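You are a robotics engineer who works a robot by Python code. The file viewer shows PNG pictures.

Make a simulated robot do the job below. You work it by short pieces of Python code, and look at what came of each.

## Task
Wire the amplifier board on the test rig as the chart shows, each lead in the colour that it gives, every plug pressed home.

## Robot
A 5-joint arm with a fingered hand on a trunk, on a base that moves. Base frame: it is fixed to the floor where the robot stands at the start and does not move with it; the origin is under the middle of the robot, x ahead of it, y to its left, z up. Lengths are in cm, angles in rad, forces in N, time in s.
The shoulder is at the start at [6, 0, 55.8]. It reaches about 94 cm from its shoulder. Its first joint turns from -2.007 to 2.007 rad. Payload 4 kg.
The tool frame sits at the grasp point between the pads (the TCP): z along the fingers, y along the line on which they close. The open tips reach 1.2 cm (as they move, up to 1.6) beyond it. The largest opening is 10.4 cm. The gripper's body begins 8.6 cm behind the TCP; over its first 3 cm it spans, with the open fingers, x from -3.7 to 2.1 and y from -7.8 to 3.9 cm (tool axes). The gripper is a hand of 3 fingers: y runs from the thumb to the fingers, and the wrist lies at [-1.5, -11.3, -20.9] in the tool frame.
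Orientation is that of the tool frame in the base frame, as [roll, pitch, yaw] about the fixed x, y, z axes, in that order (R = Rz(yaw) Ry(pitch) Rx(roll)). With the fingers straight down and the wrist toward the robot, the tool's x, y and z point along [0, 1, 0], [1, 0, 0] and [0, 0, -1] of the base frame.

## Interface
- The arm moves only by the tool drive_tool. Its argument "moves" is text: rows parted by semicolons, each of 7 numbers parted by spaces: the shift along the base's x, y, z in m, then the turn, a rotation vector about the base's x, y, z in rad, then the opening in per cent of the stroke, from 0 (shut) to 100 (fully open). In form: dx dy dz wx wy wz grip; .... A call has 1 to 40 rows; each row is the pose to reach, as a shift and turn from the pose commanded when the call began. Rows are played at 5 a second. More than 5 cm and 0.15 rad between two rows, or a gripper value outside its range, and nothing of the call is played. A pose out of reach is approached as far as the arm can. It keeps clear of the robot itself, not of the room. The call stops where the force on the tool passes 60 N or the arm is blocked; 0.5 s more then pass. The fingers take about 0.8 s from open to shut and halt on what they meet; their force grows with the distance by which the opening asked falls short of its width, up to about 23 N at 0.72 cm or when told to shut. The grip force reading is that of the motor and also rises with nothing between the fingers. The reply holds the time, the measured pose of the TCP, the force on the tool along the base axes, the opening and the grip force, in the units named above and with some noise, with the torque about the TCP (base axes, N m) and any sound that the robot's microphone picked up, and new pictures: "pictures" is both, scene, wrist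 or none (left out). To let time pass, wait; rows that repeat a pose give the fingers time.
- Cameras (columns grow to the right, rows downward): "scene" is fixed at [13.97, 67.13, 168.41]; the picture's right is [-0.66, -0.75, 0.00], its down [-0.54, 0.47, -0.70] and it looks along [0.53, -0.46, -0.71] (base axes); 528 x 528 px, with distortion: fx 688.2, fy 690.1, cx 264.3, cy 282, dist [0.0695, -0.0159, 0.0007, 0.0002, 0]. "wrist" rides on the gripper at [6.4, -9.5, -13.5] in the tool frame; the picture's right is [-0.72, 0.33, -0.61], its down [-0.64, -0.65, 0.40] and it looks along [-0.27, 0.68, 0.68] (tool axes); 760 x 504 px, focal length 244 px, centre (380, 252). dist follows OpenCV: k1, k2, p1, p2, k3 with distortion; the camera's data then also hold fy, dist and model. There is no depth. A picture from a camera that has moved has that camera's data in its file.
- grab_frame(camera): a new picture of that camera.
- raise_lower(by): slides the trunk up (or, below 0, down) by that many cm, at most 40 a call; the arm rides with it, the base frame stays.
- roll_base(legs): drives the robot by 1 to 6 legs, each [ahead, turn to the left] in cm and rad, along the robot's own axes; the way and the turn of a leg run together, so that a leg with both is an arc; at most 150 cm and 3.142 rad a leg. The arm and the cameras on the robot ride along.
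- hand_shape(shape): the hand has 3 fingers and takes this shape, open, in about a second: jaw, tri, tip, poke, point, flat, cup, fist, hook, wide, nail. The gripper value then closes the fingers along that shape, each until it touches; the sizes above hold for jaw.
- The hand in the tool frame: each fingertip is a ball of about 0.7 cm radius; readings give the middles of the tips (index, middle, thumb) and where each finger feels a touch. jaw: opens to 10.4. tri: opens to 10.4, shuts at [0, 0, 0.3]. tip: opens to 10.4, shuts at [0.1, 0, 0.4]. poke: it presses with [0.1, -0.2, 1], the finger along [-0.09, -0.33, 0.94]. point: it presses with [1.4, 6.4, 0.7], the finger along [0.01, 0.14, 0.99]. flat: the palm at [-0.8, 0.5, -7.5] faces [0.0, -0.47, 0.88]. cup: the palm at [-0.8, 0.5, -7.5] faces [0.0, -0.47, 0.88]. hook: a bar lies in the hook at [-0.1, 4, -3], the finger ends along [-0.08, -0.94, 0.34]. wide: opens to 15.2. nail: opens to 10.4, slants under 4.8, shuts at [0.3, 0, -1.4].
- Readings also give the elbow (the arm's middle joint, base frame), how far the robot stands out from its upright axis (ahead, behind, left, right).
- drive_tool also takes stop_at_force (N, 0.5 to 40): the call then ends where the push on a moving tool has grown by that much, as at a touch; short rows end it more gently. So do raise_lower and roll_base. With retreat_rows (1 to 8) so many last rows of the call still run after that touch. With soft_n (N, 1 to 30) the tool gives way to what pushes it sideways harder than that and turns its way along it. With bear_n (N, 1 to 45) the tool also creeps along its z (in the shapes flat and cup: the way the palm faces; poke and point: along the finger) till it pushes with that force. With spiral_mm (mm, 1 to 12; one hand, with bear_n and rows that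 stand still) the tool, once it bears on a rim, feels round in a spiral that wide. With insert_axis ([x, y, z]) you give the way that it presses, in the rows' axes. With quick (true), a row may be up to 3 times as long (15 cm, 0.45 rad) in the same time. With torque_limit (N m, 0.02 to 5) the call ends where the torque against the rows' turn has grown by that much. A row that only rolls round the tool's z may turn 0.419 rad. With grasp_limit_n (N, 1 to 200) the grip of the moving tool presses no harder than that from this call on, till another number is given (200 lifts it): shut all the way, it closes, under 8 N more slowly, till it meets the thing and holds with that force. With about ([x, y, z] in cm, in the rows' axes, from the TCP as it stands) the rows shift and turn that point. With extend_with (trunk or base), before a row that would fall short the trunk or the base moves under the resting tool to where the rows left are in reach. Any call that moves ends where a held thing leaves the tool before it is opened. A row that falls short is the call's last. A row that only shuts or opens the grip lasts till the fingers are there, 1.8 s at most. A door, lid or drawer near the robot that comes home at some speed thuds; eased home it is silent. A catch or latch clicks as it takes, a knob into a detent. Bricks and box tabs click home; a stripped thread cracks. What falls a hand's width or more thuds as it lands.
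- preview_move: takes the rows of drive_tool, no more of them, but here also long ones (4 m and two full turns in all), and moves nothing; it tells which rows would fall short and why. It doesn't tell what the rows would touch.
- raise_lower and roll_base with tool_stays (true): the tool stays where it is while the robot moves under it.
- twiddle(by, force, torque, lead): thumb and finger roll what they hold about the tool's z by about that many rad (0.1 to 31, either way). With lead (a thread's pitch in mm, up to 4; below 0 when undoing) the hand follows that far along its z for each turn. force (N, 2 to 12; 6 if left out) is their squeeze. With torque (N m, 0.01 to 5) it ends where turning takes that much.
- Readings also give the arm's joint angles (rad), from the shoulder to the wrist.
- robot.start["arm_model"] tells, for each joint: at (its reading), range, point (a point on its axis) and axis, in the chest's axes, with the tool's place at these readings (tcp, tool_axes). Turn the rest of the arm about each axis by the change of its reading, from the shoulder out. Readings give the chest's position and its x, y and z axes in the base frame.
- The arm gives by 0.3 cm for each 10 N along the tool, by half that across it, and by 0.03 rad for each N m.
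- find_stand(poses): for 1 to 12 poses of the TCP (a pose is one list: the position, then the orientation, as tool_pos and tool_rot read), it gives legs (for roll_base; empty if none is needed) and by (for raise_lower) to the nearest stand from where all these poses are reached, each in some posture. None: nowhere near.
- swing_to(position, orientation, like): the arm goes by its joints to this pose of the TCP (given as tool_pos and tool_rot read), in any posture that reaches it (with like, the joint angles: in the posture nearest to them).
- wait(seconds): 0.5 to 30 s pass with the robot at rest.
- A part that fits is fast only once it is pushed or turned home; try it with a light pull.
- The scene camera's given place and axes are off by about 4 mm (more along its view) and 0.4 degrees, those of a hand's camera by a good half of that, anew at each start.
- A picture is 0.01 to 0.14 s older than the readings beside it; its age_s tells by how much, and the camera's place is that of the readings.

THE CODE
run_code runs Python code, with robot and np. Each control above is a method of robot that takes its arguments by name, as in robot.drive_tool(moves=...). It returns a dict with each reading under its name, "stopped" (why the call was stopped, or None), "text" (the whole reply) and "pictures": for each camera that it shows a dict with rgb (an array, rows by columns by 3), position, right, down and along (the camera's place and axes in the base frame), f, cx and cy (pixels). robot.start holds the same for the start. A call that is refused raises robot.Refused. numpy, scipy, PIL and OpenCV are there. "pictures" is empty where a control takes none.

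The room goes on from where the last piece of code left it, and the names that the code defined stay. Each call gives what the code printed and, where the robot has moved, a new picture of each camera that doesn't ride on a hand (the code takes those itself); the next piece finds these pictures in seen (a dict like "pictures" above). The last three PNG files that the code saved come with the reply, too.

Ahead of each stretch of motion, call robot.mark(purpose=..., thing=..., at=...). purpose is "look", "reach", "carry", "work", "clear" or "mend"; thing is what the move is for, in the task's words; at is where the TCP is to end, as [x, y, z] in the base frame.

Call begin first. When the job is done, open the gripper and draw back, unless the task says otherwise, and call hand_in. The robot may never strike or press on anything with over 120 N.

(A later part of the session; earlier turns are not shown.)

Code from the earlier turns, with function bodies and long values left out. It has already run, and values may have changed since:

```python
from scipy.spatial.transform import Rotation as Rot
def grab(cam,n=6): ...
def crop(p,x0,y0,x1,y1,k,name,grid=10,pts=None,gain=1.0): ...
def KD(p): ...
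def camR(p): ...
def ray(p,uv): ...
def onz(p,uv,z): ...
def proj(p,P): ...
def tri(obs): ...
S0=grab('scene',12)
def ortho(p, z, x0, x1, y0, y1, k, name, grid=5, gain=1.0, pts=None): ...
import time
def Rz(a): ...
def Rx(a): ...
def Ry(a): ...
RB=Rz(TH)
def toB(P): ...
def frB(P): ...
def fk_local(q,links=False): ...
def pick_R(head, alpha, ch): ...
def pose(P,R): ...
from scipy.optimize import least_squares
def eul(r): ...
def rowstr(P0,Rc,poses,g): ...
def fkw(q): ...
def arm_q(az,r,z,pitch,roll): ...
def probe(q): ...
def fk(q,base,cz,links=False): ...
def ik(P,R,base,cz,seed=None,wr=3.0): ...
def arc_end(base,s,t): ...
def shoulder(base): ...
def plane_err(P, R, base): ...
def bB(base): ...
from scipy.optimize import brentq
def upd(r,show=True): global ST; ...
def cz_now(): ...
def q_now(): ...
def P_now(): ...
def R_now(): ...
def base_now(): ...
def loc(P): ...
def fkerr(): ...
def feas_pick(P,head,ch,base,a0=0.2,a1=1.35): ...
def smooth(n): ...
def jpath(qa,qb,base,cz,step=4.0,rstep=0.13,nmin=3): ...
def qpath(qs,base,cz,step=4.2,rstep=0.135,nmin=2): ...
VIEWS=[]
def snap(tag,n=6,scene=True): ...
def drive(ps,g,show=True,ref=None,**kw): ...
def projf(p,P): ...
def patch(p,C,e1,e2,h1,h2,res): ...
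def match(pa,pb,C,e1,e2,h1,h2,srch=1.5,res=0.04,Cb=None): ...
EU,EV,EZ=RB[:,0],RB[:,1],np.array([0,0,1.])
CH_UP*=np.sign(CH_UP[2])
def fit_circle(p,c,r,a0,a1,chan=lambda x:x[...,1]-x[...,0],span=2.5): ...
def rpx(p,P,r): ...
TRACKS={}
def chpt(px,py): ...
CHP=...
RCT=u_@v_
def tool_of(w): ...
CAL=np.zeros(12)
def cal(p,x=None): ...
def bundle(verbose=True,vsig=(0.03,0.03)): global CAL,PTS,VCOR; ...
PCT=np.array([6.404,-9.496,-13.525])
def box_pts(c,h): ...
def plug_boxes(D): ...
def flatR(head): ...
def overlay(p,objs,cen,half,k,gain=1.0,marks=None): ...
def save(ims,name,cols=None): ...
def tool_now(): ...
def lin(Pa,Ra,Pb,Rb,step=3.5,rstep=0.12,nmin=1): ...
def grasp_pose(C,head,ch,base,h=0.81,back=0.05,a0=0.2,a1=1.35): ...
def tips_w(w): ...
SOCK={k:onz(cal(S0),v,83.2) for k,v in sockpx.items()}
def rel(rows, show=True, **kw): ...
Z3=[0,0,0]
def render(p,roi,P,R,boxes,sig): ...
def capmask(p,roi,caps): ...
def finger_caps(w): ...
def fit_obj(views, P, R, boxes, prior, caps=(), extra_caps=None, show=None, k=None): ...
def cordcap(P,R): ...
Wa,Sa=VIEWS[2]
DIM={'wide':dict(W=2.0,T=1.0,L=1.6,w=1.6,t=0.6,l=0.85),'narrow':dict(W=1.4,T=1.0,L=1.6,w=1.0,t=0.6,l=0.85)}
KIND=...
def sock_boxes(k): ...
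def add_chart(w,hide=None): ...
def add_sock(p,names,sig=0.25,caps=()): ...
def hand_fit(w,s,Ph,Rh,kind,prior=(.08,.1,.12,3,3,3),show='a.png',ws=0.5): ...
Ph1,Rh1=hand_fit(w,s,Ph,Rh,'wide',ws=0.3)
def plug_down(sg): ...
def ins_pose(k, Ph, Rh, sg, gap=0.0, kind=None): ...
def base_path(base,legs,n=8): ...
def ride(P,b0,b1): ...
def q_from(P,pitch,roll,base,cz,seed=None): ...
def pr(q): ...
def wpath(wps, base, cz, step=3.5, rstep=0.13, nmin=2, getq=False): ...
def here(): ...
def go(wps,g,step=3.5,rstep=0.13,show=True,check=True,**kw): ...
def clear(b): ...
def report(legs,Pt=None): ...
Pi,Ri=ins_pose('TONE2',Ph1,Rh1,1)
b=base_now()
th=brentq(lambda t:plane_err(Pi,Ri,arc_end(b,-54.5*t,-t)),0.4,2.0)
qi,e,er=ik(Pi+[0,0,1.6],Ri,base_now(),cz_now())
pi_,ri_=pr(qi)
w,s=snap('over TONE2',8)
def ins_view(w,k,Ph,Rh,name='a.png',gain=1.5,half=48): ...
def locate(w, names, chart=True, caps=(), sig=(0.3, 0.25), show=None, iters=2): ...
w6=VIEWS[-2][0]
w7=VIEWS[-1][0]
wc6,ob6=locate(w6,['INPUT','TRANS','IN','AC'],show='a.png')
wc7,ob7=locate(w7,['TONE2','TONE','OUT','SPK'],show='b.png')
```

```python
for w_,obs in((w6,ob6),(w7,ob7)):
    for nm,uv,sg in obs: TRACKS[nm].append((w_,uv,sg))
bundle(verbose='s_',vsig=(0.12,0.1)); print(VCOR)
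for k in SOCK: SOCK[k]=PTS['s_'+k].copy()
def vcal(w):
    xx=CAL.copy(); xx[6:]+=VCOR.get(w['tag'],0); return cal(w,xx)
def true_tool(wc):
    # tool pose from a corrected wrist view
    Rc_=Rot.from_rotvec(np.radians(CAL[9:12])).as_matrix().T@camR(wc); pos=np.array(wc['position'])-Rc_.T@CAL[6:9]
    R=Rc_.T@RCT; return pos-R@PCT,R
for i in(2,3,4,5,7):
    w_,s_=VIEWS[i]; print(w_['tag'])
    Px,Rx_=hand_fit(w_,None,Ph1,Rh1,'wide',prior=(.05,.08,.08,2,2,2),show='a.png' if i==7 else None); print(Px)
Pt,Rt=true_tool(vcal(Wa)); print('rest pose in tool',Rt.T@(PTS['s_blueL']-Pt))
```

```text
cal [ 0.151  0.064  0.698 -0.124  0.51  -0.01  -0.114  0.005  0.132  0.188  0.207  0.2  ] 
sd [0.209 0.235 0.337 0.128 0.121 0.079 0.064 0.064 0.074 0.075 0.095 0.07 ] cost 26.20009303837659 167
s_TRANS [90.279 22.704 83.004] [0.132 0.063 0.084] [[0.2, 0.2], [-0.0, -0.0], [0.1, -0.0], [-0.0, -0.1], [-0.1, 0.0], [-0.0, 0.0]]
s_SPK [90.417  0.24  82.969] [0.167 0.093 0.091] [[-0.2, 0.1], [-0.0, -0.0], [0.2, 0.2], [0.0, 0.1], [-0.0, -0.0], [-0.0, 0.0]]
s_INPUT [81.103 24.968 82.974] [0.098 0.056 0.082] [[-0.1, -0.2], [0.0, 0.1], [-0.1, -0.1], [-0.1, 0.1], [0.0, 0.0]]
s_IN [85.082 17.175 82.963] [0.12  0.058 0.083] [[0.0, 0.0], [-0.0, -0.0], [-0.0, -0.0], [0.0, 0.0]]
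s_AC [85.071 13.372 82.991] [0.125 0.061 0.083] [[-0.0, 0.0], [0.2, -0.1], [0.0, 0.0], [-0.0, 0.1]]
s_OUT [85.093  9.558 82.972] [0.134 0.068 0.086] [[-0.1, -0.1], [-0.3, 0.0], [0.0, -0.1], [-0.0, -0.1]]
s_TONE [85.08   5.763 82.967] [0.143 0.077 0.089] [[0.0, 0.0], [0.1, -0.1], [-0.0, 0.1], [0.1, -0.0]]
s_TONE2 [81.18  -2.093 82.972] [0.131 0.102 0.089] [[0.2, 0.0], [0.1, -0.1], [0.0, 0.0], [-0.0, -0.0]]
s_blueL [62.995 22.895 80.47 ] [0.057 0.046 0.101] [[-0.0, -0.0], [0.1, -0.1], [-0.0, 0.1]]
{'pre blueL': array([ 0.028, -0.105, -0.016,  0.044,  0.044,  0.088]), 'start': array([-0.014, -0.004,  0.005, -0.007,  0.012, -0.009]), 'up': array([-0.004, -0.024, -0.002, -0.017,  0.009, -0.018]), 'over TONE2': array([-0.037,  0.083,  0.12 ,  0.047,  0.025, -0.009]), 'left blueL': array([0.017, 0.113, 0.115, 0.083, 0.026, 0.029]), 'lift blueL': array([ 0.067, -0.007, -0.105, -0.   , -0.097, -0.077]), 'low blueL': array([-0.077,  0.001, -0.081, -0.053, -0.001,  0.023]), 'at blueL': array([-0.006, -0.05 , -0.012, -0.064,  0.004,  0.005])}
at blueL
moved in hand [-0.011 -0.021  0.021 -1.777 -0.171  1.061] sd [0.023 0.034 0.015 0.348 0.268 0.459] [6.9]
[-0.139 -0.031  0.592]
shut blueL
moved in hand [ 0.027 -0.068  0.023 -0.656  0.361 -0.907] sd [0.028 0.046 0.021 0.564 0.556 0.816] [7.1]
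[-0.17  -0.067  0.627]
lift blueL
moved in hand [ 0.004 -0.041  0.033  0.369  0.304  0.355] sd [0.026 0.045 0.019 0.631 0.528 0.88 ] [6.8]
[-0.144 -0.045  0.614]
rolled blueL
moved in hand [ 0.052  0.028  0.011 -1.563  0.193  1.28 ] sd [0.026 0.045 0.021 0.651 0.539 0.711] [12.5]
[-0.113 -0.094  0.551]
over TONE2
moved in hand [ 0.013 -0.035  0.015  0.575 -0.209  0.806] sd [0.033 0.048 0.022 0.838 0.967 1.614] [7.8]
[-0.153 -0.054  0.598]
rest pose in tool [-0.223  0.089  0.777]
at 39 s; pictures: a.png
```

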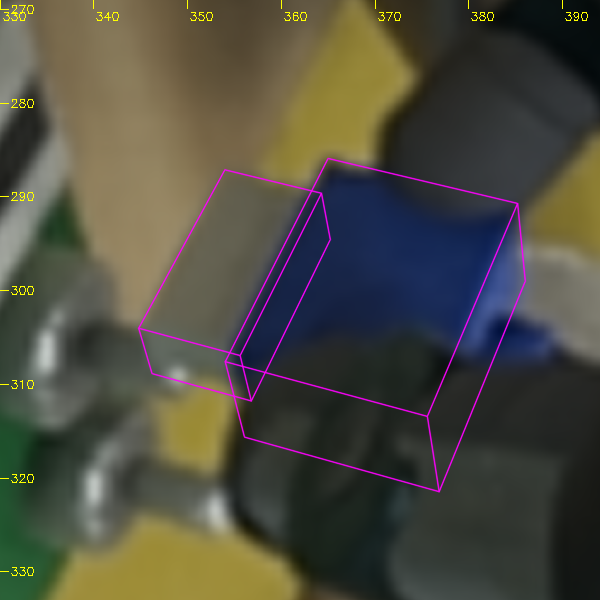

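```python
Ph2=np.array([-0.195,0.01,0.69]); Rh2=Rh1
def tip_off(wc,k,Ph,Rh):
    Pt,Rt=true_tool(wc); D=DIM[KIND[k]]; Rp_=Rt@Rh; tip=Pt+Rt@Ph+Rp_[:,2]*(D['L']/2+D['l'])
    sg=np.sign(Rp_[:,1]@EV); ang=np.degrees(toB(Rot.from_matrix(Rp_@plug_down(sg).T).as_rotvec()))
    return toB(tip-SOCK[k]),ang
off,ang=tip_off(vcal(w7),'TONE2',Ph2,Rh2); print(off,ang)
def shift(dB,g,n=None,**kw):
    # straight shift (bench axes), with the turn that the first joint brings along
    h=here(); q1=q_from(h[0],h[1],h[2],base_now(),cz_now(),q_now()); p1,R1=fk(q1,base_now(),cz_now())
    rows=[]
    for d in (dB if np.ndim(dB)==2 else [np.array(dB)*t for t in smooth(n or 3)]):
        q2=q_from(h[0]+frB(d),h[1],h[2],base_now(),cz_now(),q_now()); p2,R2=fk(q2,base_now(),cz_now())
        rows.append((frB(d),Rot.from_matrix(R2@R1.T).as_rotvec(),g))
    return rel(rows,**kw)
P_before=tool_now()[0]
shift([-off[0],-off[1],0.35-off[2]],0)
print('moved',toB(tool_now()[0]-P_before))
w,s=snap('near TONE2',8,scene=False)
wc,obs=locate(w,['TONE2','TONE','OUT','SPK'],caps=[],show='b.png')
print(tip_off(wc,'TONE2',Ph2,Rh2))
def ins_view(wc,k,Ph,Rh,name='a.png',gain=1.5,half=40):
    P,R=true_tool(wc); D=DIM[KIND[k]]
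    ob=[(P+R@Ph,R@Rh,plug_boxes(D),(255,0,255)),(SOCK[k],RB,[b[:2] for b in sock_boxes(k)],(0,255,0))]
    cen=(P+R@Ph+SOCK[k]-[0,0,0.8])/2
    save([overlay(wc,ob,cen,half,760/2/half,gain=gain),overlay(wc,[],cen,half,760/2/half,gain=gain)],name)
ins_view(wc,'TONE2',Ph2,Rh2)
```

```text
[ 0.024 -0.577  1.628] [ 0.017  0.023 -0.054]
t: 40.0
tool_pos: [80.09, 12.33, 85.2]
tool_rot: [-3.136, 0.794, 1.729]
force: [-0.3, -0.4, -0.3]
torque: [0.0, 0.0, 0.0]
width: 1.76
gripper_force: 23.3
shape: tip
fingertips: [[0.12, 1.41, 0.3], [-0.9, -0.37, -5.96], [0.01, -1.33, 0.25]]
touch: [[0.08, 1.12, 0.33], -, [-0.01, -0.88, 0.32]]
joint angles: [-1.63, 1.07, 0.0, 0.82, 0.0, 0.276, -1.038]
elbow: [38.2, 44.23, 108.74]
joints allow a turn about the tool's z of: [0.0, 0.0]
trunk travel left (down, up): [-47.0, 52.0]
robot x, y, heading: [15.87, 66.85, -2.235]
stands out: [28.6, 28.6, 86.4, 32.6]
chest position: [16.03, 66.89, 95.66]
chest axes: [[-0.6175, -0.7865, 0.0001], [0.7865, -0.6175, -0.0004], [0.0003, -0.0002, 1.0]]
moved [-0.028  0.529 -1.469]
view shift (bench) [-0.015 -0.093  0.03 ] turn [ 0.092  0.1   -0.009] res {'s_TONE2': [-0.2, 0.2], 's_TONE': [-0.1, -0.1], 's_OUT': [0.1, 0.1], 's_SPK': [0.3, -0.1], 'c_spk': [-0.0, -0.1], 'c_red': [-0.1, -0.1], 'c_OUT': [-0.0, 0.0], 'c_TO': [0.0, -0.0], 'c_blue': [0.1, 0.1]}
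(array([-0.045, -0.003,  0.225]), array([ 0.139, -0.062,  0.175]))
at 40 s; pictures: scene, b.png, a.png
```

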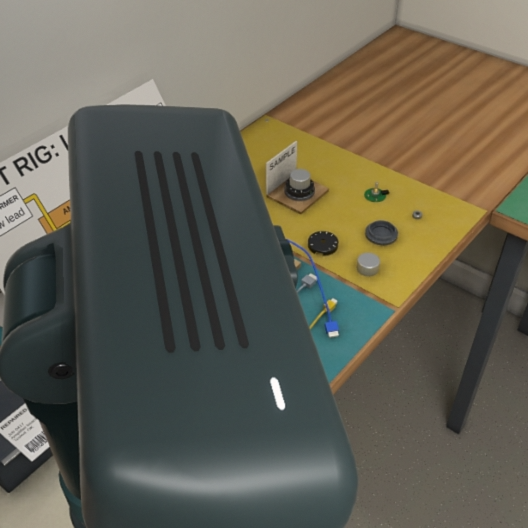

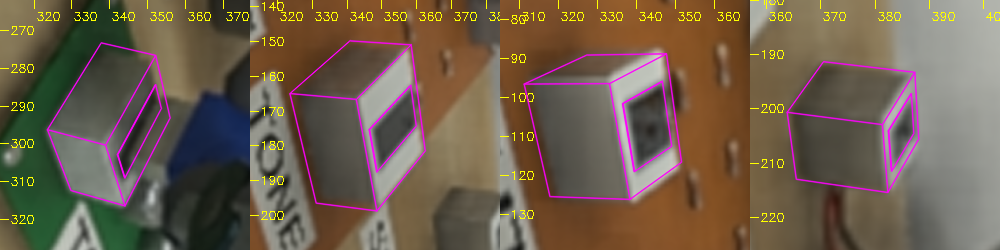

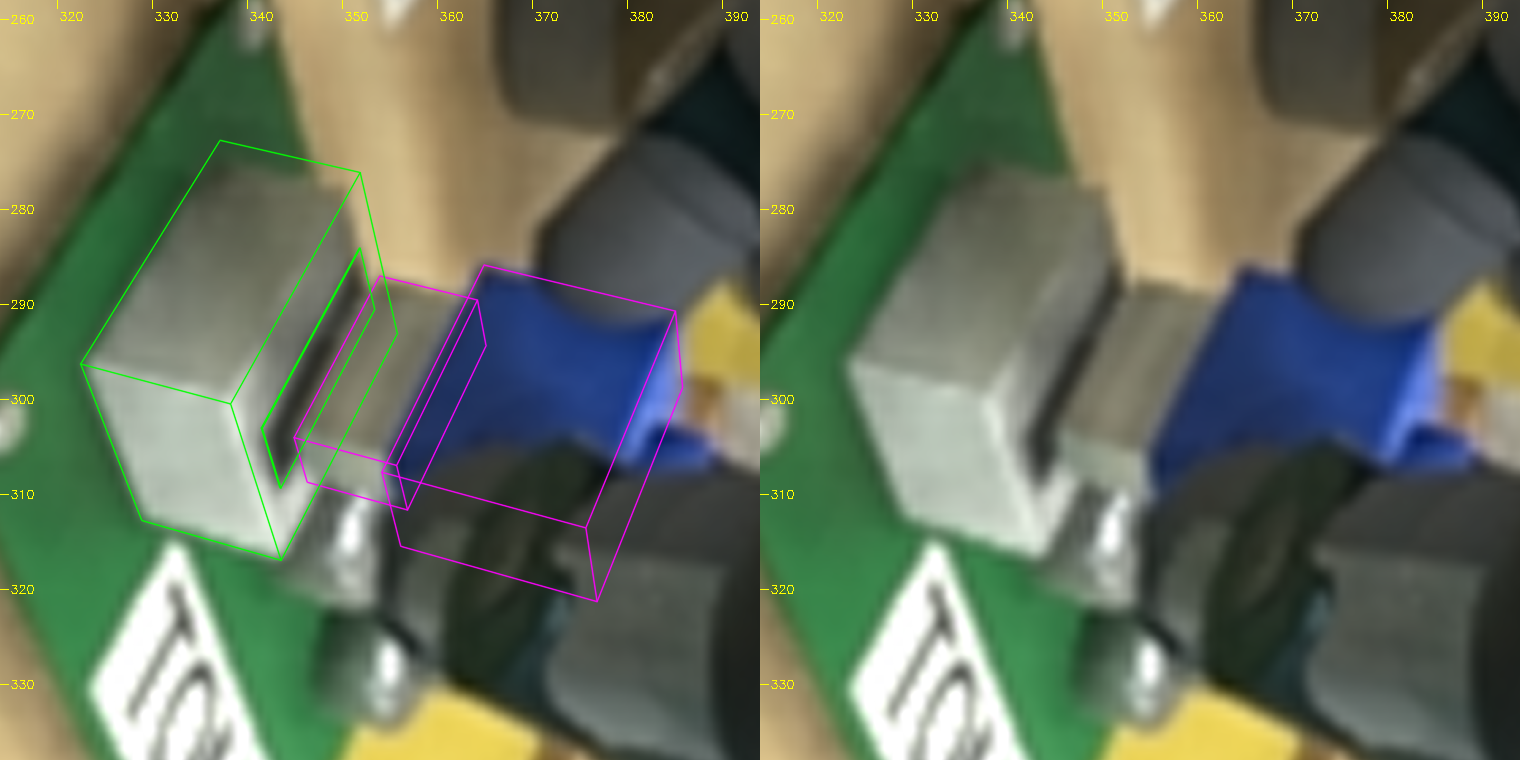

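```python
robot.mark(purpose='work',thing='press the blue plug into the TONE board socket',at=[float(x) for x in tool_now()[0]-[0,0,1.1]])
P_before=tool_now()[0]; off0=tip_off(wc,'TONE2',Ph2,Rh2)[0]
r=rel([(frB([0.04,0,-z]),Z3,0) for z in(0.2,0.35,0.5,0.65,0.8,0.95,1.1,1.25)],stop_at_force=8)
print(r['stopped'],'moved',toB(tool_now()[0]-P_before))
w,s=snap('in TONE2',8,scene=False)
wc,obs=locate(w,['TONE','OUT','SPK'])
print(tip_off(wc,'TONE2',Ph2,Rh2)); ins_view(wc,'TONE2',Ph2,Rh2)
```

```text
t: 42.3
tool_pos: [80.14, 12.53, 84.6]
tool_rot: [3.139, 0.799, 1.724]
force: [1.2, -0.1, 2.4]
torque: [-0.02, 0.02, -0.01]
width: 1.74
gripper_force: 23.4
shape: tip
fingertips: [[0.12, 1.41, 0.3], [-0.9, -0.37, -5.96], [-0.11, -1.36, 0.21]]
touch: [[-0.02, 1.13, 0.27], -, [-0.08, -0.88, 0.21]]
joint angles: [-1.632, 1.072, 0.0, 0.841, 0.0, 0.248, -1.038]
elbow: [37.97, 44.09, 108.58]
joints allow a turn about the tool's z of: [0.0, 0.0]
trunk travel left (down, up): [-47.0, 52.0]
robot x, y, heading: [15.87, 66.85, -2.235]
stands out: [28.6, 28.6, 86.3, 32.6]
chest position: [16.0, 66.91, 95.66]
chest axes: [[-0.6176, -0.7865, 0.0001], [0.7865, -0.6176, 0.0001], [0.0, 0.0001, 1.0]]
stopped in row 8: the force on the tool changed by as much as was asked; the commanded pose now lies on the row's line, as far along as the tool got
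stopped in row 8: the force on the tool changed by as much as was asked; the commanded pose now lies on the row's line, as far along as the tool got moved [-0.051  0.2   -0.671]
view shift (bench) [ 0.072 -0.174  0.034] turn [ 0.07  -0.029 -0.077] res {'s_TONE': [-0.1, 0.1], 's_OUT': [-0.1, -0.0], 's_SPK': [0.3, -0.3], 'c_spk': [-0.1, 0.0], 'c_red': [-0.1, -0.0], 'c_OUT': [-0.0, -0.0], 'c_TO': [0.0, 0.0], 'c_blue': [0.1, 0.1]}
(array([ 0.02 ,  0.107, -0.409]), array([-0.144, -0.365,  0.287]))
at 42 s; pictures: scene, a.png
```

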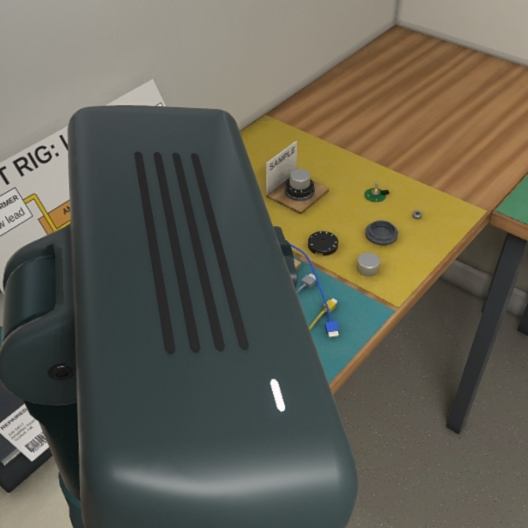

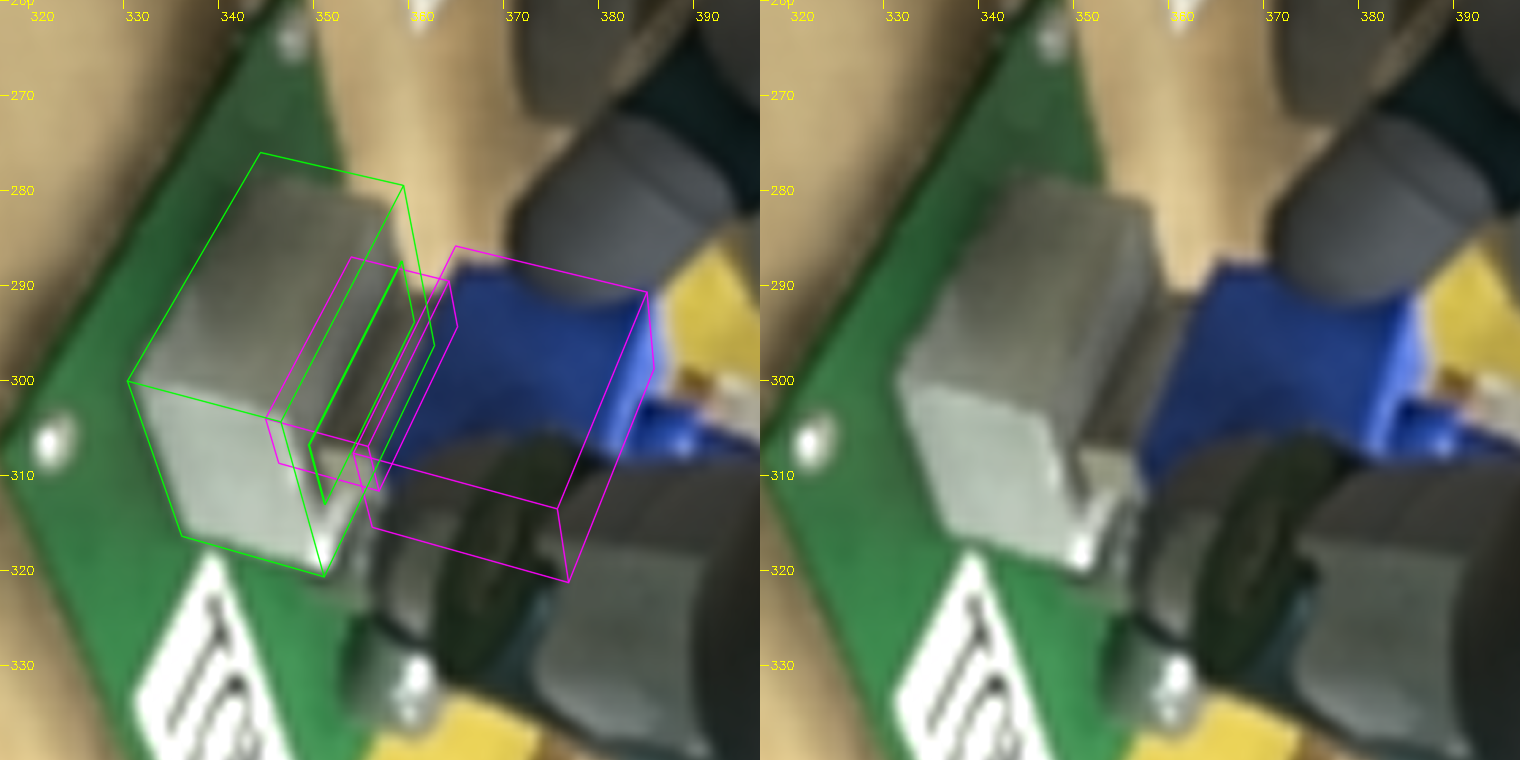

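```python
P_b2=tool_now()[0]
r=rel([(Z3,Z3,0)]*8,bear_n=15,insert_axis=[0,0,-1])
print(r['stopped'],'moved',toB(tool_now()[0]-P_b2))
w,s=snap('in TONE2 b',8,scene=False)
wc,obs=locate(w,['TONE','OUT','SPK'])
print(tip_off(wc,'TONE2',Ph2,Rh2)); ins_view(wc,'TONE2',Ph2,Rh2)
```

```text
t: 44.4
tool_pos: [80.09, 12.39, 84.02]
tool_rot: [3.136, 0.804, 1.721]
force: [-3.0, 1.7, 13.8]
mean force: [-1.13, 1.29, 10.08]
torque: [-0.04, -0.04, 0.0]
width: 1.75
gripper_force: 23.0
shape: tip
fingertips: [[-0.08, 1.44, 0.35], [-0.9, -0.37, -5.96], [-0.11, -1.36, 0.21]]
touch: [[0.03, 1.04, 0.24], -, [-0.11, -0.93, 0.27]]
joint angles: [-1.632, 1.084, 0.0, 0.84, 0.0, 0.236, -1.038]
elbow: [38.4, 44.16, 108.25]
joints allow a turn about the tool's z of: [0.0, 0.0]
trunk travel left (down, up): [-47.0, 52.0]
robot x, y, heading: [15.87, 66.85, -2.235]
stands out: [28.6, 28.6, 86.3, 32.6]
chest position: [15.87, 66.91, 95.64]
chest axes: [[-0.6177, -0.7865, 0.0], [0.7864, -0.6177, 0.0015], [-0.0012, 0.001, 1.0]]
heard: snap
None moved [ 0.084  0.025 -0.529]
view shift (bench) [-0.061 -0.168 -0.01 ] turn [ 0.067  0.028 -0.008] res {'s_TONE': [-0.1, 0.1], 's_OUT': [-0.0, -0.1], 's_SPK': [0.2, -0.2], 'c_spk': [-0.1, 0.0], 'c_red': [-0.1, -0.1], 'c_OUT': [-0.0, 0.0], 'c_TO': [0.0, -0.0], 'c_blue': [0.1, 0.1]}
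(array([-0.03 ,  0.136, -0.992]), array([-0.245, -0.452,  0.22 ]))
at 44 s; pictures: scene, a.png
```

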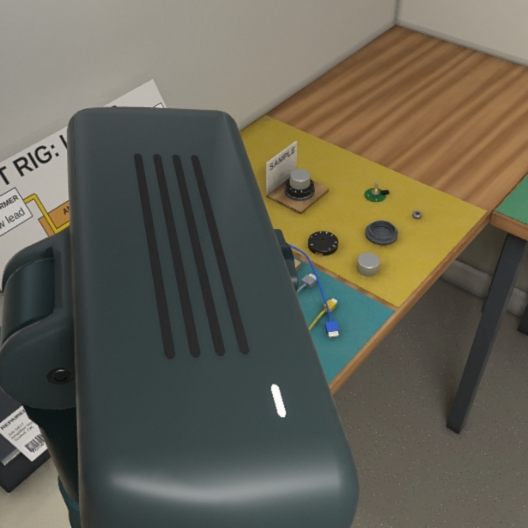

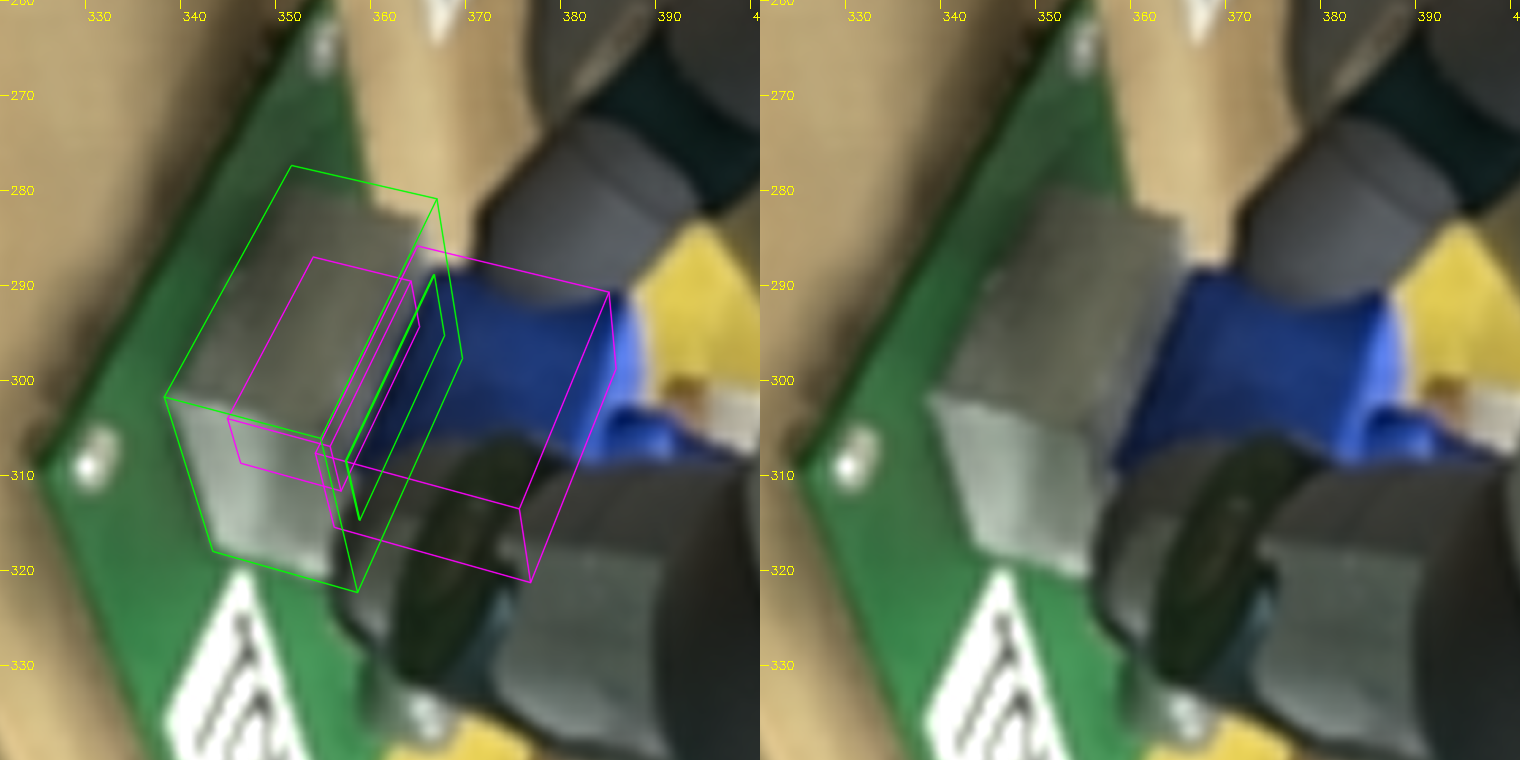

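```python
P_b3=tool_now()[0]
r=rel([(Z3,Z3,0)]*5,bear_n=2.5,insert_axis=[0,0,1])
print(r['stopped'],'moved',toB(tool_now()[0]-P_b3))
w,s=snap('pull TONE2',8)
wc,obs=locate(w,['TONE','OUT','SPK'])
print(tip_off(wc,'TONE2',Ph2,Rh2)); ins_view(wc,'TONE2',Ph2,Rh2)
crop(s,270,220,370,360,10,'b.png')
crop(w,0,0,760,504,2,'c.png',grid=50)
```

```text
t: 45.5
tool_pos: [80.1, 12.32, 84.26]
tool_rot: [-3.132, 0.79, 1.731]
force: [-0.3, -4.5, -3.2]
mean force: [-0.52, -2.05, 0.78]
torque: [-0.02, 0.03, 0.05]
width: 1.79
gripper_force: 23.1
shape: tip
fingertips: [[0.08, 1.43, 0.37], [-0.9, -0.37, -5.96], [0.2, -1.35, 0.22]]
touch: [[0.02, 1.02, 0.26], -, [0.19, -0.98, 0.15]]
joint angles: [-1.63, 1.079, 0.0, 0.826, 0.0, 0.265, -1.04]
elbow: [38.43, 44.38, 108.6]
joints allow a turn about the tool's z of: [0.0, 0.0]
trunk travel left (down, up): [-47.0, 52.0]
robot x, y, heading: [15.87, 66.85, -2.235]
stands out: [28.6, 28.6, 86.4, 32.6]
chest position: [15.97, 66.82, 95.67]
chest axes: [[-0.6177, -0.7864, -0.0003], [0.7864, -0.6177, -0.0009], [0.0005, -0.0008, 1.0]]
None moved [-0.004 -0.192  0.51 ]
view shift (bench) [-0.09  -0.114 -0.175] turn [-0.005  0.042  0.044] res {'s_TONE': [-0.1, 0.1], 's_OUT': [-0.1, -0.0], 's_SPK': [0.3, -0.1], 'c_spk': [-0.1, -0.0], 'c_red': [-0.1, -0.0], 'c_OUT': [0.0, 0.0], 'c_TO': [0.0, -0.0], 'c_blue': [0.1, 0.1]}
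(array([-0.069,  0.029, -0.659]), array([0.25 , 0.184, 0.189]))
at 46 s; pictures: scene, a.png, b.png, c.png
```

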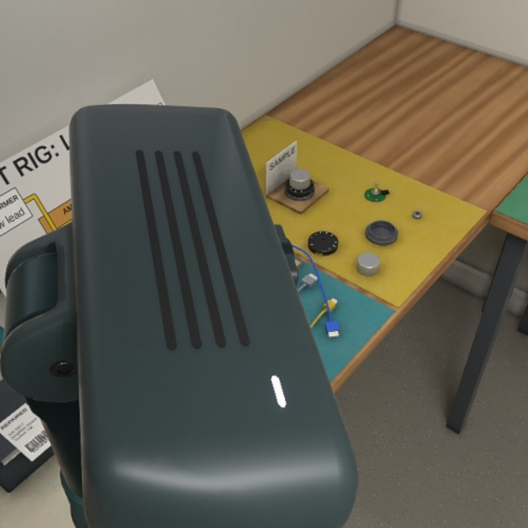

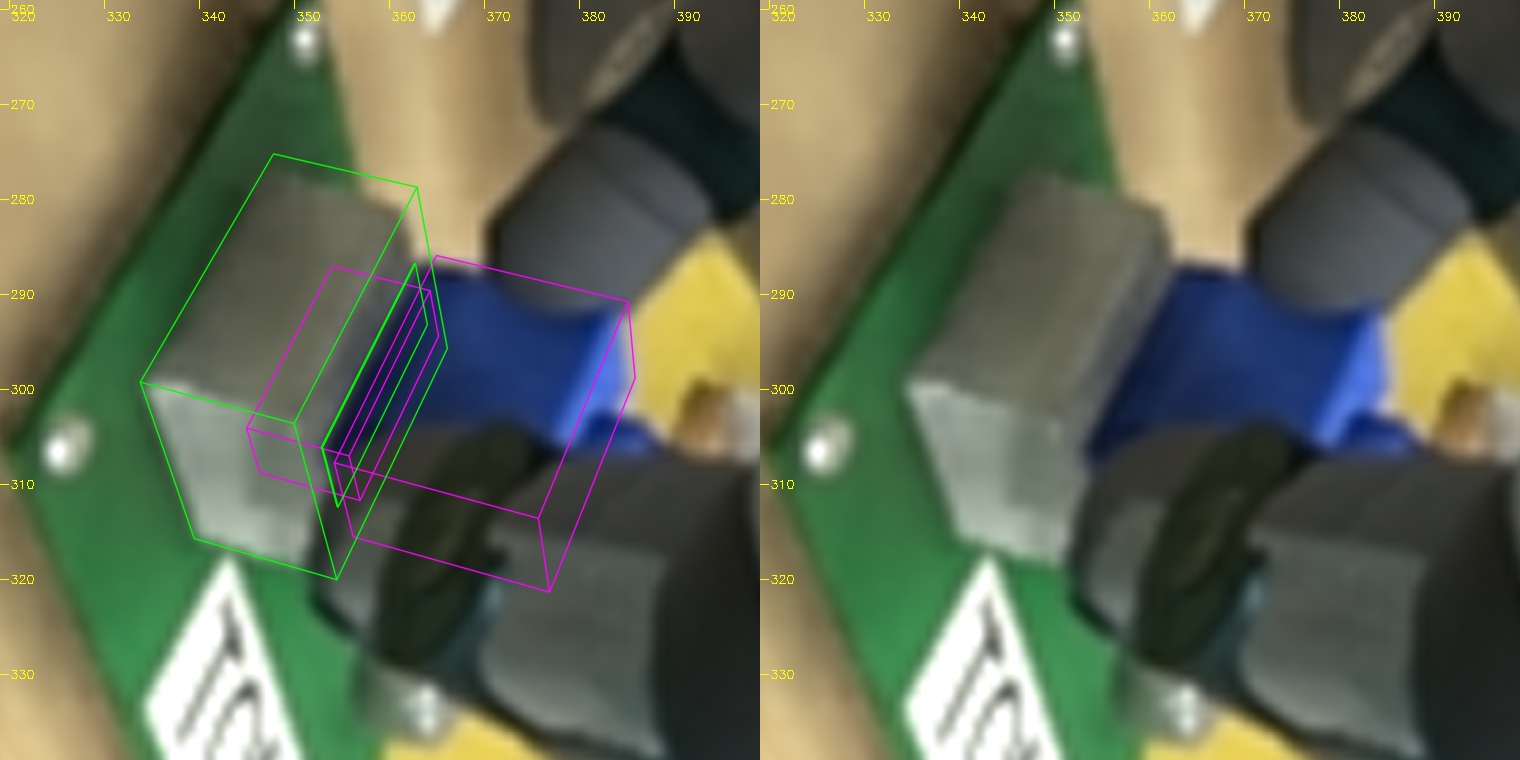

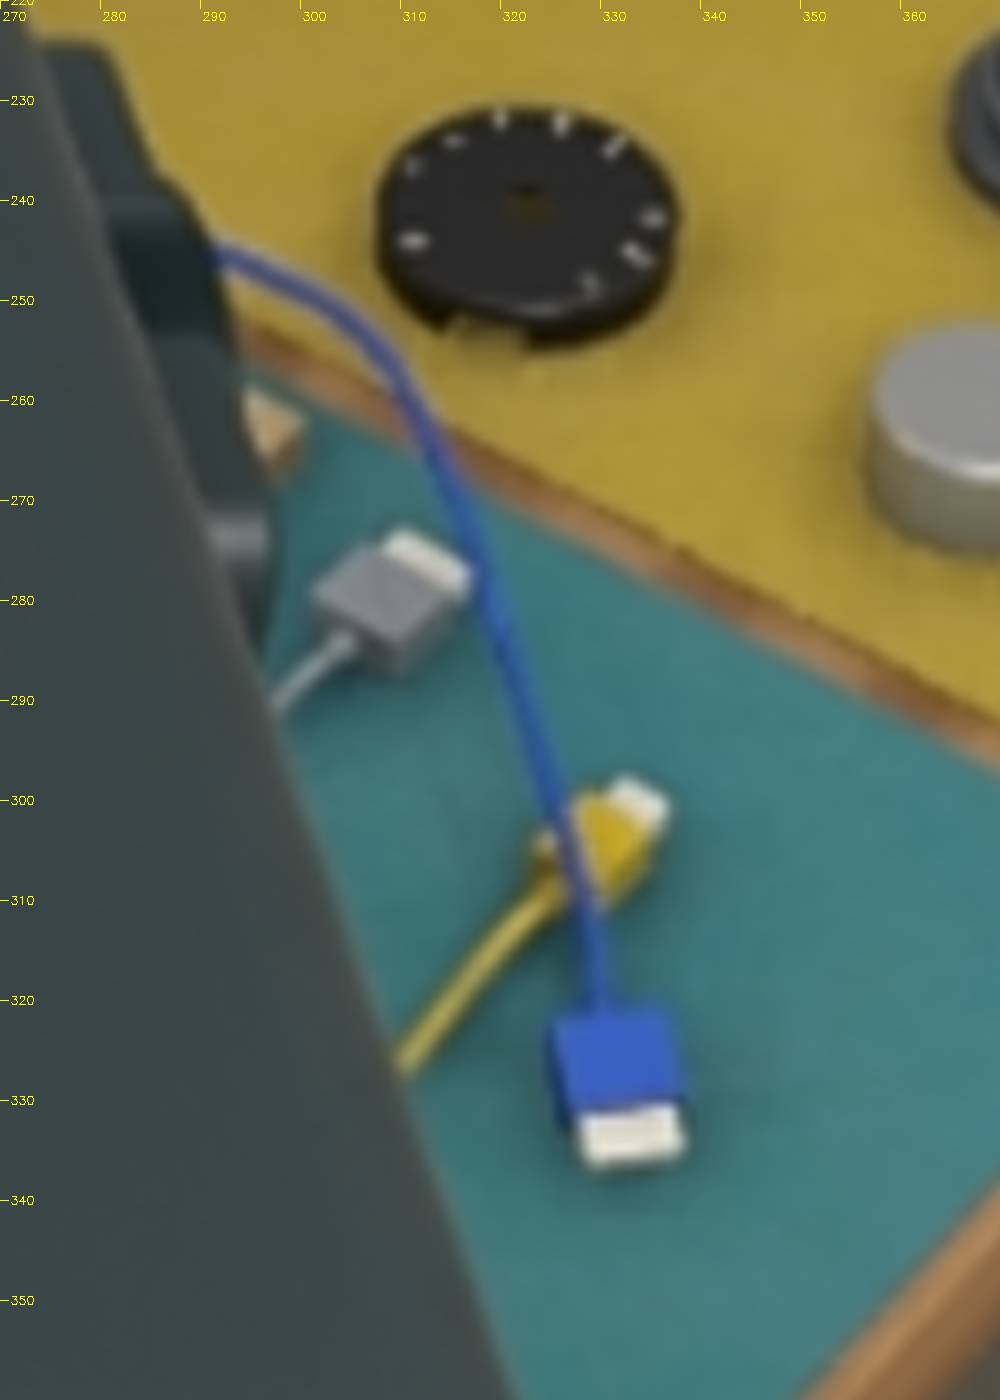

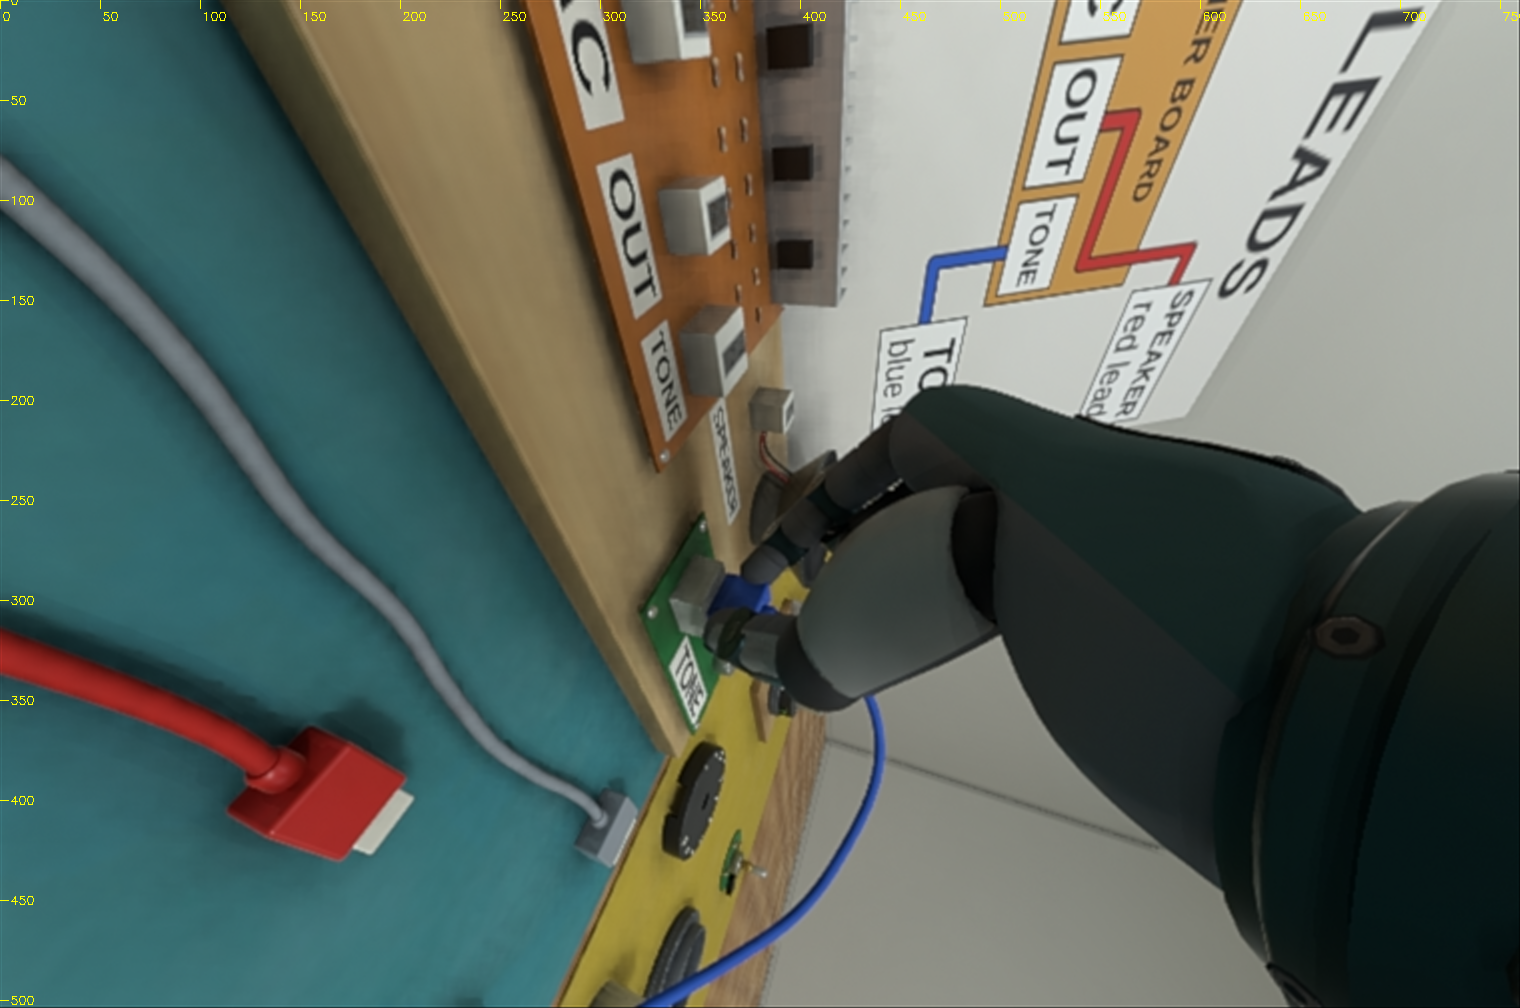

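```python
def plugR(head,pitch=0,roll=0):
    # pitch>0: nose down; roll about the tip direction
    return flatR(head)@Rx(pitch)@Rz(roll)
def angles(R):
    d=toB(R[:,2]); head=np.arctan2(d[1],d[0]); pitch=-np.arcsin(d[2]); M=(flatR(head)@Rx(pitch)).T@R
    return np.degrees([head,pitch,np.arctan2(M[1,0],M[0,0])])
def lowest(P,R,D): return min((P+box_pts(c,h)@R.T)[:,2].min() for c,h in plug_boxes(D))
print(angles(plugR(1,0.3,0.2)))
ZT=80.0
sc_=cal(s); ims=[]
for pit in(0,12,25):
    R_=plugR(np.radians(140),np.radians(pit)); z=ZT-lowest(np.zeros(3),R_,DIM['wide'])
    P_=onz(sc_,(331.5,327.5),z)
    o=fit_obj([(sc_,1)],P_,R_,plug_boxes(DIM['wide']),[.1,.1,.1,10,15,10],extra_caps=cordcap,k=500)
    print(toB(o[0]),angles(o[1]),lowest(o[0],o[1],DIM['wide']),o[4]); ims+=o[5]
save(ims,'a.png')
def curve3d(pa,uva,pb,uvb):
    from scipy.interpolate import interp1d
    uvb=np.array(uvb,float); t=np.r_[0,np.cumsum(np.linalg.norm(np.diff(uvb,axis=0),axis=1))]; f=interp1d(t,uvb,axis=0,kind='quadratic'); out=[]
    for a in uva:
        c=[tri([(pa,tuple(a)),(pb,tuple(f(x)))]) for x in np.linspace(0,t[-1],120)]
        i=int(np.argmin([np.abs(x[1][0]).sum()+np.abs(x[1][1]).sum() for x in c])); out.append((toB(c[i][0]),np.abs(c[i][1][1]).sum()))
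    return out
for p_,e in curve3d(sc_,[(292,244.7),(300,249),(306,253.5),(310,258.5),(313.5,266),(318,279),(322,290)],wc,[(435,348),(440,372),(433,400),(417,428),(399,455),(370,479),(321,503)]): print(p_,e)
```

```text
[57.296 17.189 11.459]
[64.794 -1.796 80.536] [137.873  18.135   1.948] 79.71145289891254 [7.1]
[64.725 -1.685 80.692] [137.786  18.443   2.151] 79.85677719201638 [7.0]
[64.603 -1.464 81.   ] [138.005  19.34    1.402] 80.15192587152345 [6.9]
[76.716 -6.156 89.238] 0.30000000000000004
[75.396 -6.648 88.683] 0.30000000000000004
[74.233 -6.836 88.178] 0.0
[73.332 -6.796 87.583] 0.1
[72.312 -6.466 86.699] 0.4
[70.817 -5.872 84.972] 0.2
[70.02  -5.253 84.367] 28.6
at 46 s; pictures: a.png
```

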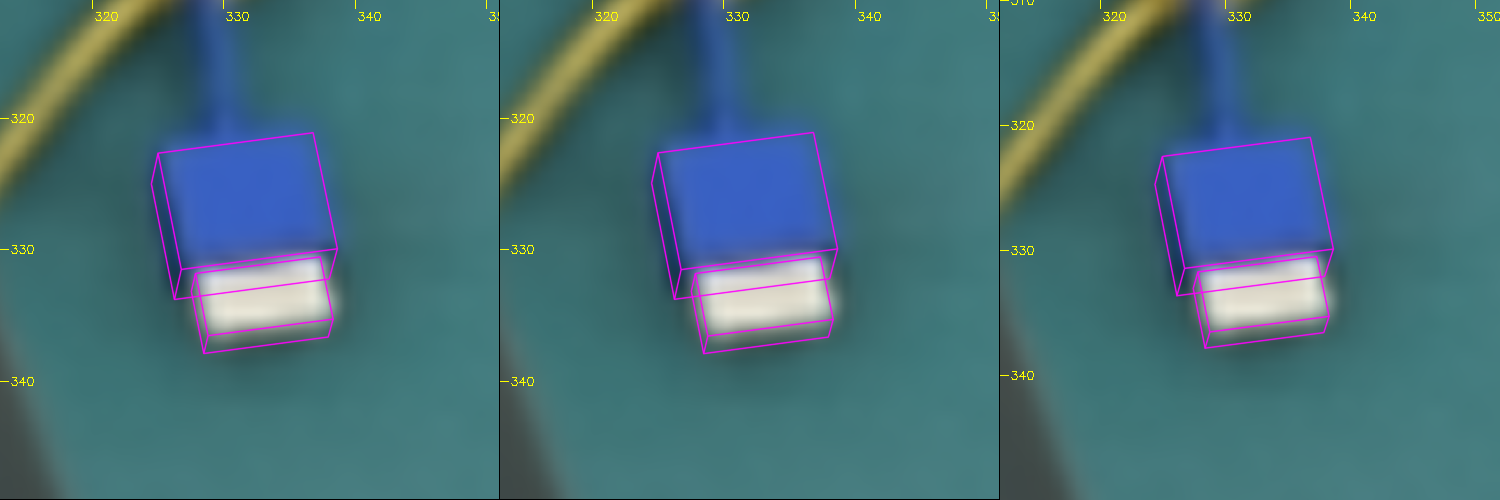

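```python
from scipy.optimize import minimize
NS=12; LC=24.7; DS=LC/NS
def expm(v):
    th=np.linalg.norm(v,axis=-1)[...,None,None]+1e-9; K=np.zeros(v.shape[:-1]+(3,3))
    K[...,0,1]=-v[...,2];K[...,0,2]=v[...,1];K[...,1,0]=v[...,2];K[...,1,2]=-v[...,0];K[...,2,0]=-v[...,1];K[...,2,1]=v[...,0]
    K2=K@K; return np.eye(3)+np.sin(th)/th*K+(1-np.cos(th))/th**2*K2, np.eye(3)+(1-np.cos(th))/th**2*K+(th-np.sin(th))/th**3*K2
FLIP=np.diag([-1.,1,-1])
def ground(P):
    s=lambda x:1/(1+np.exp(-np.clip(x,-30,30)))
    a=s((P[:,0]-77.9)/0.25)*s((P[:,1]+10.6)/0.25)*s((33.5-P[:,1])/0.25)
    return 80.0+1.4*a
class Rod:
    # bench axes; held plug pose (P,R: w,t,d); the cord leaves along -d
    def __init__(s,par,kind='wide'):
        s.par=par; s.x=np.zeros((NS+1,3)); s.D=DIM[kind]; s.prev=None
        D=s.D; s.cp=np.array([[sx*D['W']/2,sy*D['T']/2,z] for sx in(-1,1) for sy in(-1,1) for z in(0,D['L'])]+[[sx*D['w']/2,sy*D['t']/2,D['L']+D['l']] for sx in(-1,1) for sy in(-1,1)])
    def fk(s,x,P,R):
        E,J=expm(x); F=R@FLIP; p=P+F[:,2]*0.8; ps=[];Fs=[]
        for i in range(NS+1):
            ps.append(p); Fs.append(F); F=F@E[i]
            if i<NS: p=p+F[:,2]*DS
        return np.array(ps),np.array(Fs),F,J
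    def energy(s,xf,P,R,pin=None):
        x=xf.reshape(-1,3); EI,gj,m,mu=s.par; ps,Fs,F,J=s.fk(x,P,R)
        k=np.ones((NS+1,1))*np.array([1,1,gj])*EI/DS; k[0]*=2; k[-1]*=2
        E=0.5*(k*x*x).sum(); g=k*x
        pts=np.vstack([ps,ps[-1]+s.cp@F.T,ps[-1]+F[:,2]*0.8]); f=np.zeros_like(pts)
        wgt=np.r_[np.full(NS+1,DS),np.zeros(12),m]; wgt[NS]=DS/2
        E+=(wgt*(pts[:,2]-80)).sum(); f[:,2]+=wgt
        rad=np.r_[np.full(NS+1,0.22),np.zeros(12),-9]; gz=ground(pts); pen=np.maximum(gz+rad-pts[:,2],0); pen[0]=0; KC=150.
        E+=0.5*KC*(pen**2).sum(); f[:,2]-=KC*pen
        f[:,0]+=KC*pen*(ground(pts+[0.01,0,0])-ground(pts-[0.01,0,0]))/0.02
        if s.prev is not None:
            d=pts[:,:2]-s.prev[:,:2]; n=np.sqrt((d*d).sum(1)+0.02**2); E+=(mu*s.N*n).sum(); f[:,:2]+=(mu*s.N/n)[:,None]*d
        if pin is not None:
            d=pts[-1,:2]-pin; E+=0.5*30*d@d; f[-1,:2]+=30*d
        own=np.r_[np.arange(NS+1)-1,np.full(13,NS)]
        cr=np.cross(pts,f)
        A=(own[None,:]>=np.arange(NS+1)[:,None]).astype(float); tq=A@cr-np.cross(ps,A@f)
        g=g+np.einsum('nji,nj->ni',J,np.einsum('nji,nj->ni',Fs,tq))
        s._pts=pts; s._N=KC*pen; s._F=F
        return E,g.ravel()
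    def step(s,P,R,pin=None,it=2):
        if s.prev is not None:   # warm start: keep the links' world attitude
            ps,Fs,F,J=s.fk(s.x,s.P,s.R); s.x=s.x.copy(); s.x[0]=Rot.from_matrix((R@FLIP).T@Fs[1]).as_rotvec()
        for k in range(it):
            r=minimize(s.energy,s.x.ravel(),args=(P,R,pin),jac=True,method='BFGS',options=dict(maxiter=120,gtol=0.02,**({'hess_inv0':s.H} if getattr(s,'H',None) is not None else {})))
            H=(r.hess_inv+r.hess_inv.T)/2; s.H=H if np.linalg.eigvalsh(H).min()>1e-10 else None
            s.x=r.x.reshape(-1,3); s.energy(r.x,P,R,pin); s.N=s._N.copy() if s.prev is None else 0.4*s.N+0.6*s._N
        s.prev=s._pts.copy(); s.P,s.R=P,R; return s
    def free(s): return s.prev[-1],angles(RB@s._F)
    def run(s,poses,ds=1.2,dr=0.12):
        for P,R in poses:
            Pa,Ra=s.P,s.R; rv=Rot.from_matrix(R@Ra.T).as_rotvec(); n=int(max(1,np.ceil(np.linalg.norm(P-Pa)/ds),np.ceil(np.linalg.norm(rv)/dr)))
            for t in np.arange(1,n+1)/n: s.step(Pa+(P-Pa)*t,Rot.from_rotvec(rv*t).as_matrix()@Ra)
        return s
def heldB(Pt,Rt,Ph,Rh): return toB(Pt+Rt@Ph),RB.T@Rt@Rh
hist=[heldB(*tool_of(VIEWS[i][0]),Ph2,Rh2) for i in(3,4,5,6)]
bL=VIEWS[6][0]['base']
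mid=[heldB(*fk(q_from(frB(p_),pi_,r_,bL,95.66),bL,95.66),Ph2,Rh2) for p_,r_ in(([71.5,17.5,88.8],-0.72),([78.5,7.5,88.5],-0.98))]
endp=[heldB(*tool_of(VIEWS[7][0]),Ph2,Rh2),heldB(*tool_of(w),Ph2,Rh2)]
s6=cal(VIEWS[6][1]); R_=plugR(np.radians(-62),np.radians(10)); P_=onz(s6,(327.3,340.5),80.8)
o=fit_obj([(s6,1)],P_,R_,plug_boxes(DIM['wide']),[.1,.1,.1,10,15,10],extra_caps=cordcap,k=500); print('seen at left stand',toB(o[0]),angles(o[1]))
t0=time.time()
def replay(par):
    rod=Rod(par); rod.step(hist[0][0],hist[0][1]); rod.run(hist[1:]); a=rod.free(); rod.run(mid+endp); return rod,a
rod,a=replay((400,0.8,8,0.8)); print(a,rod.free(),time.time()-t0); print(rod.prev[:NS+1])
```

```text
seen at left stand [63.505  1.319 80.641] [-73.978  19.056  -1.102]
(array([63.38 ,  0.926, 80.578]), array([-74.236,   8.833,   1.583])) (array([62.18 ,  0.368, 80.494]), array([-153.539,    3.132,  179.642])) 2.607869863510132
[[81.211 -1.962 84.948]
 [80.762 -1.521 86.908]
 [79.547 -0.415 88.146]
 [77.973  0.885 88.415]
 [76.349  2.038 87.896]
 [74.78   2.9   86.88 ]
 [73.249  3.433 85.612]
 [71.697  3.634 84.275]
 [70.073  3.517 83.016]
 [68.356  3.106 81.958]
 [66.563  2.454 81.186]
 [64.732  1.632 80.727]
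 [62.895  0.724 80.537]]
at 46 s; pictures: none, as the robot has not moved
```

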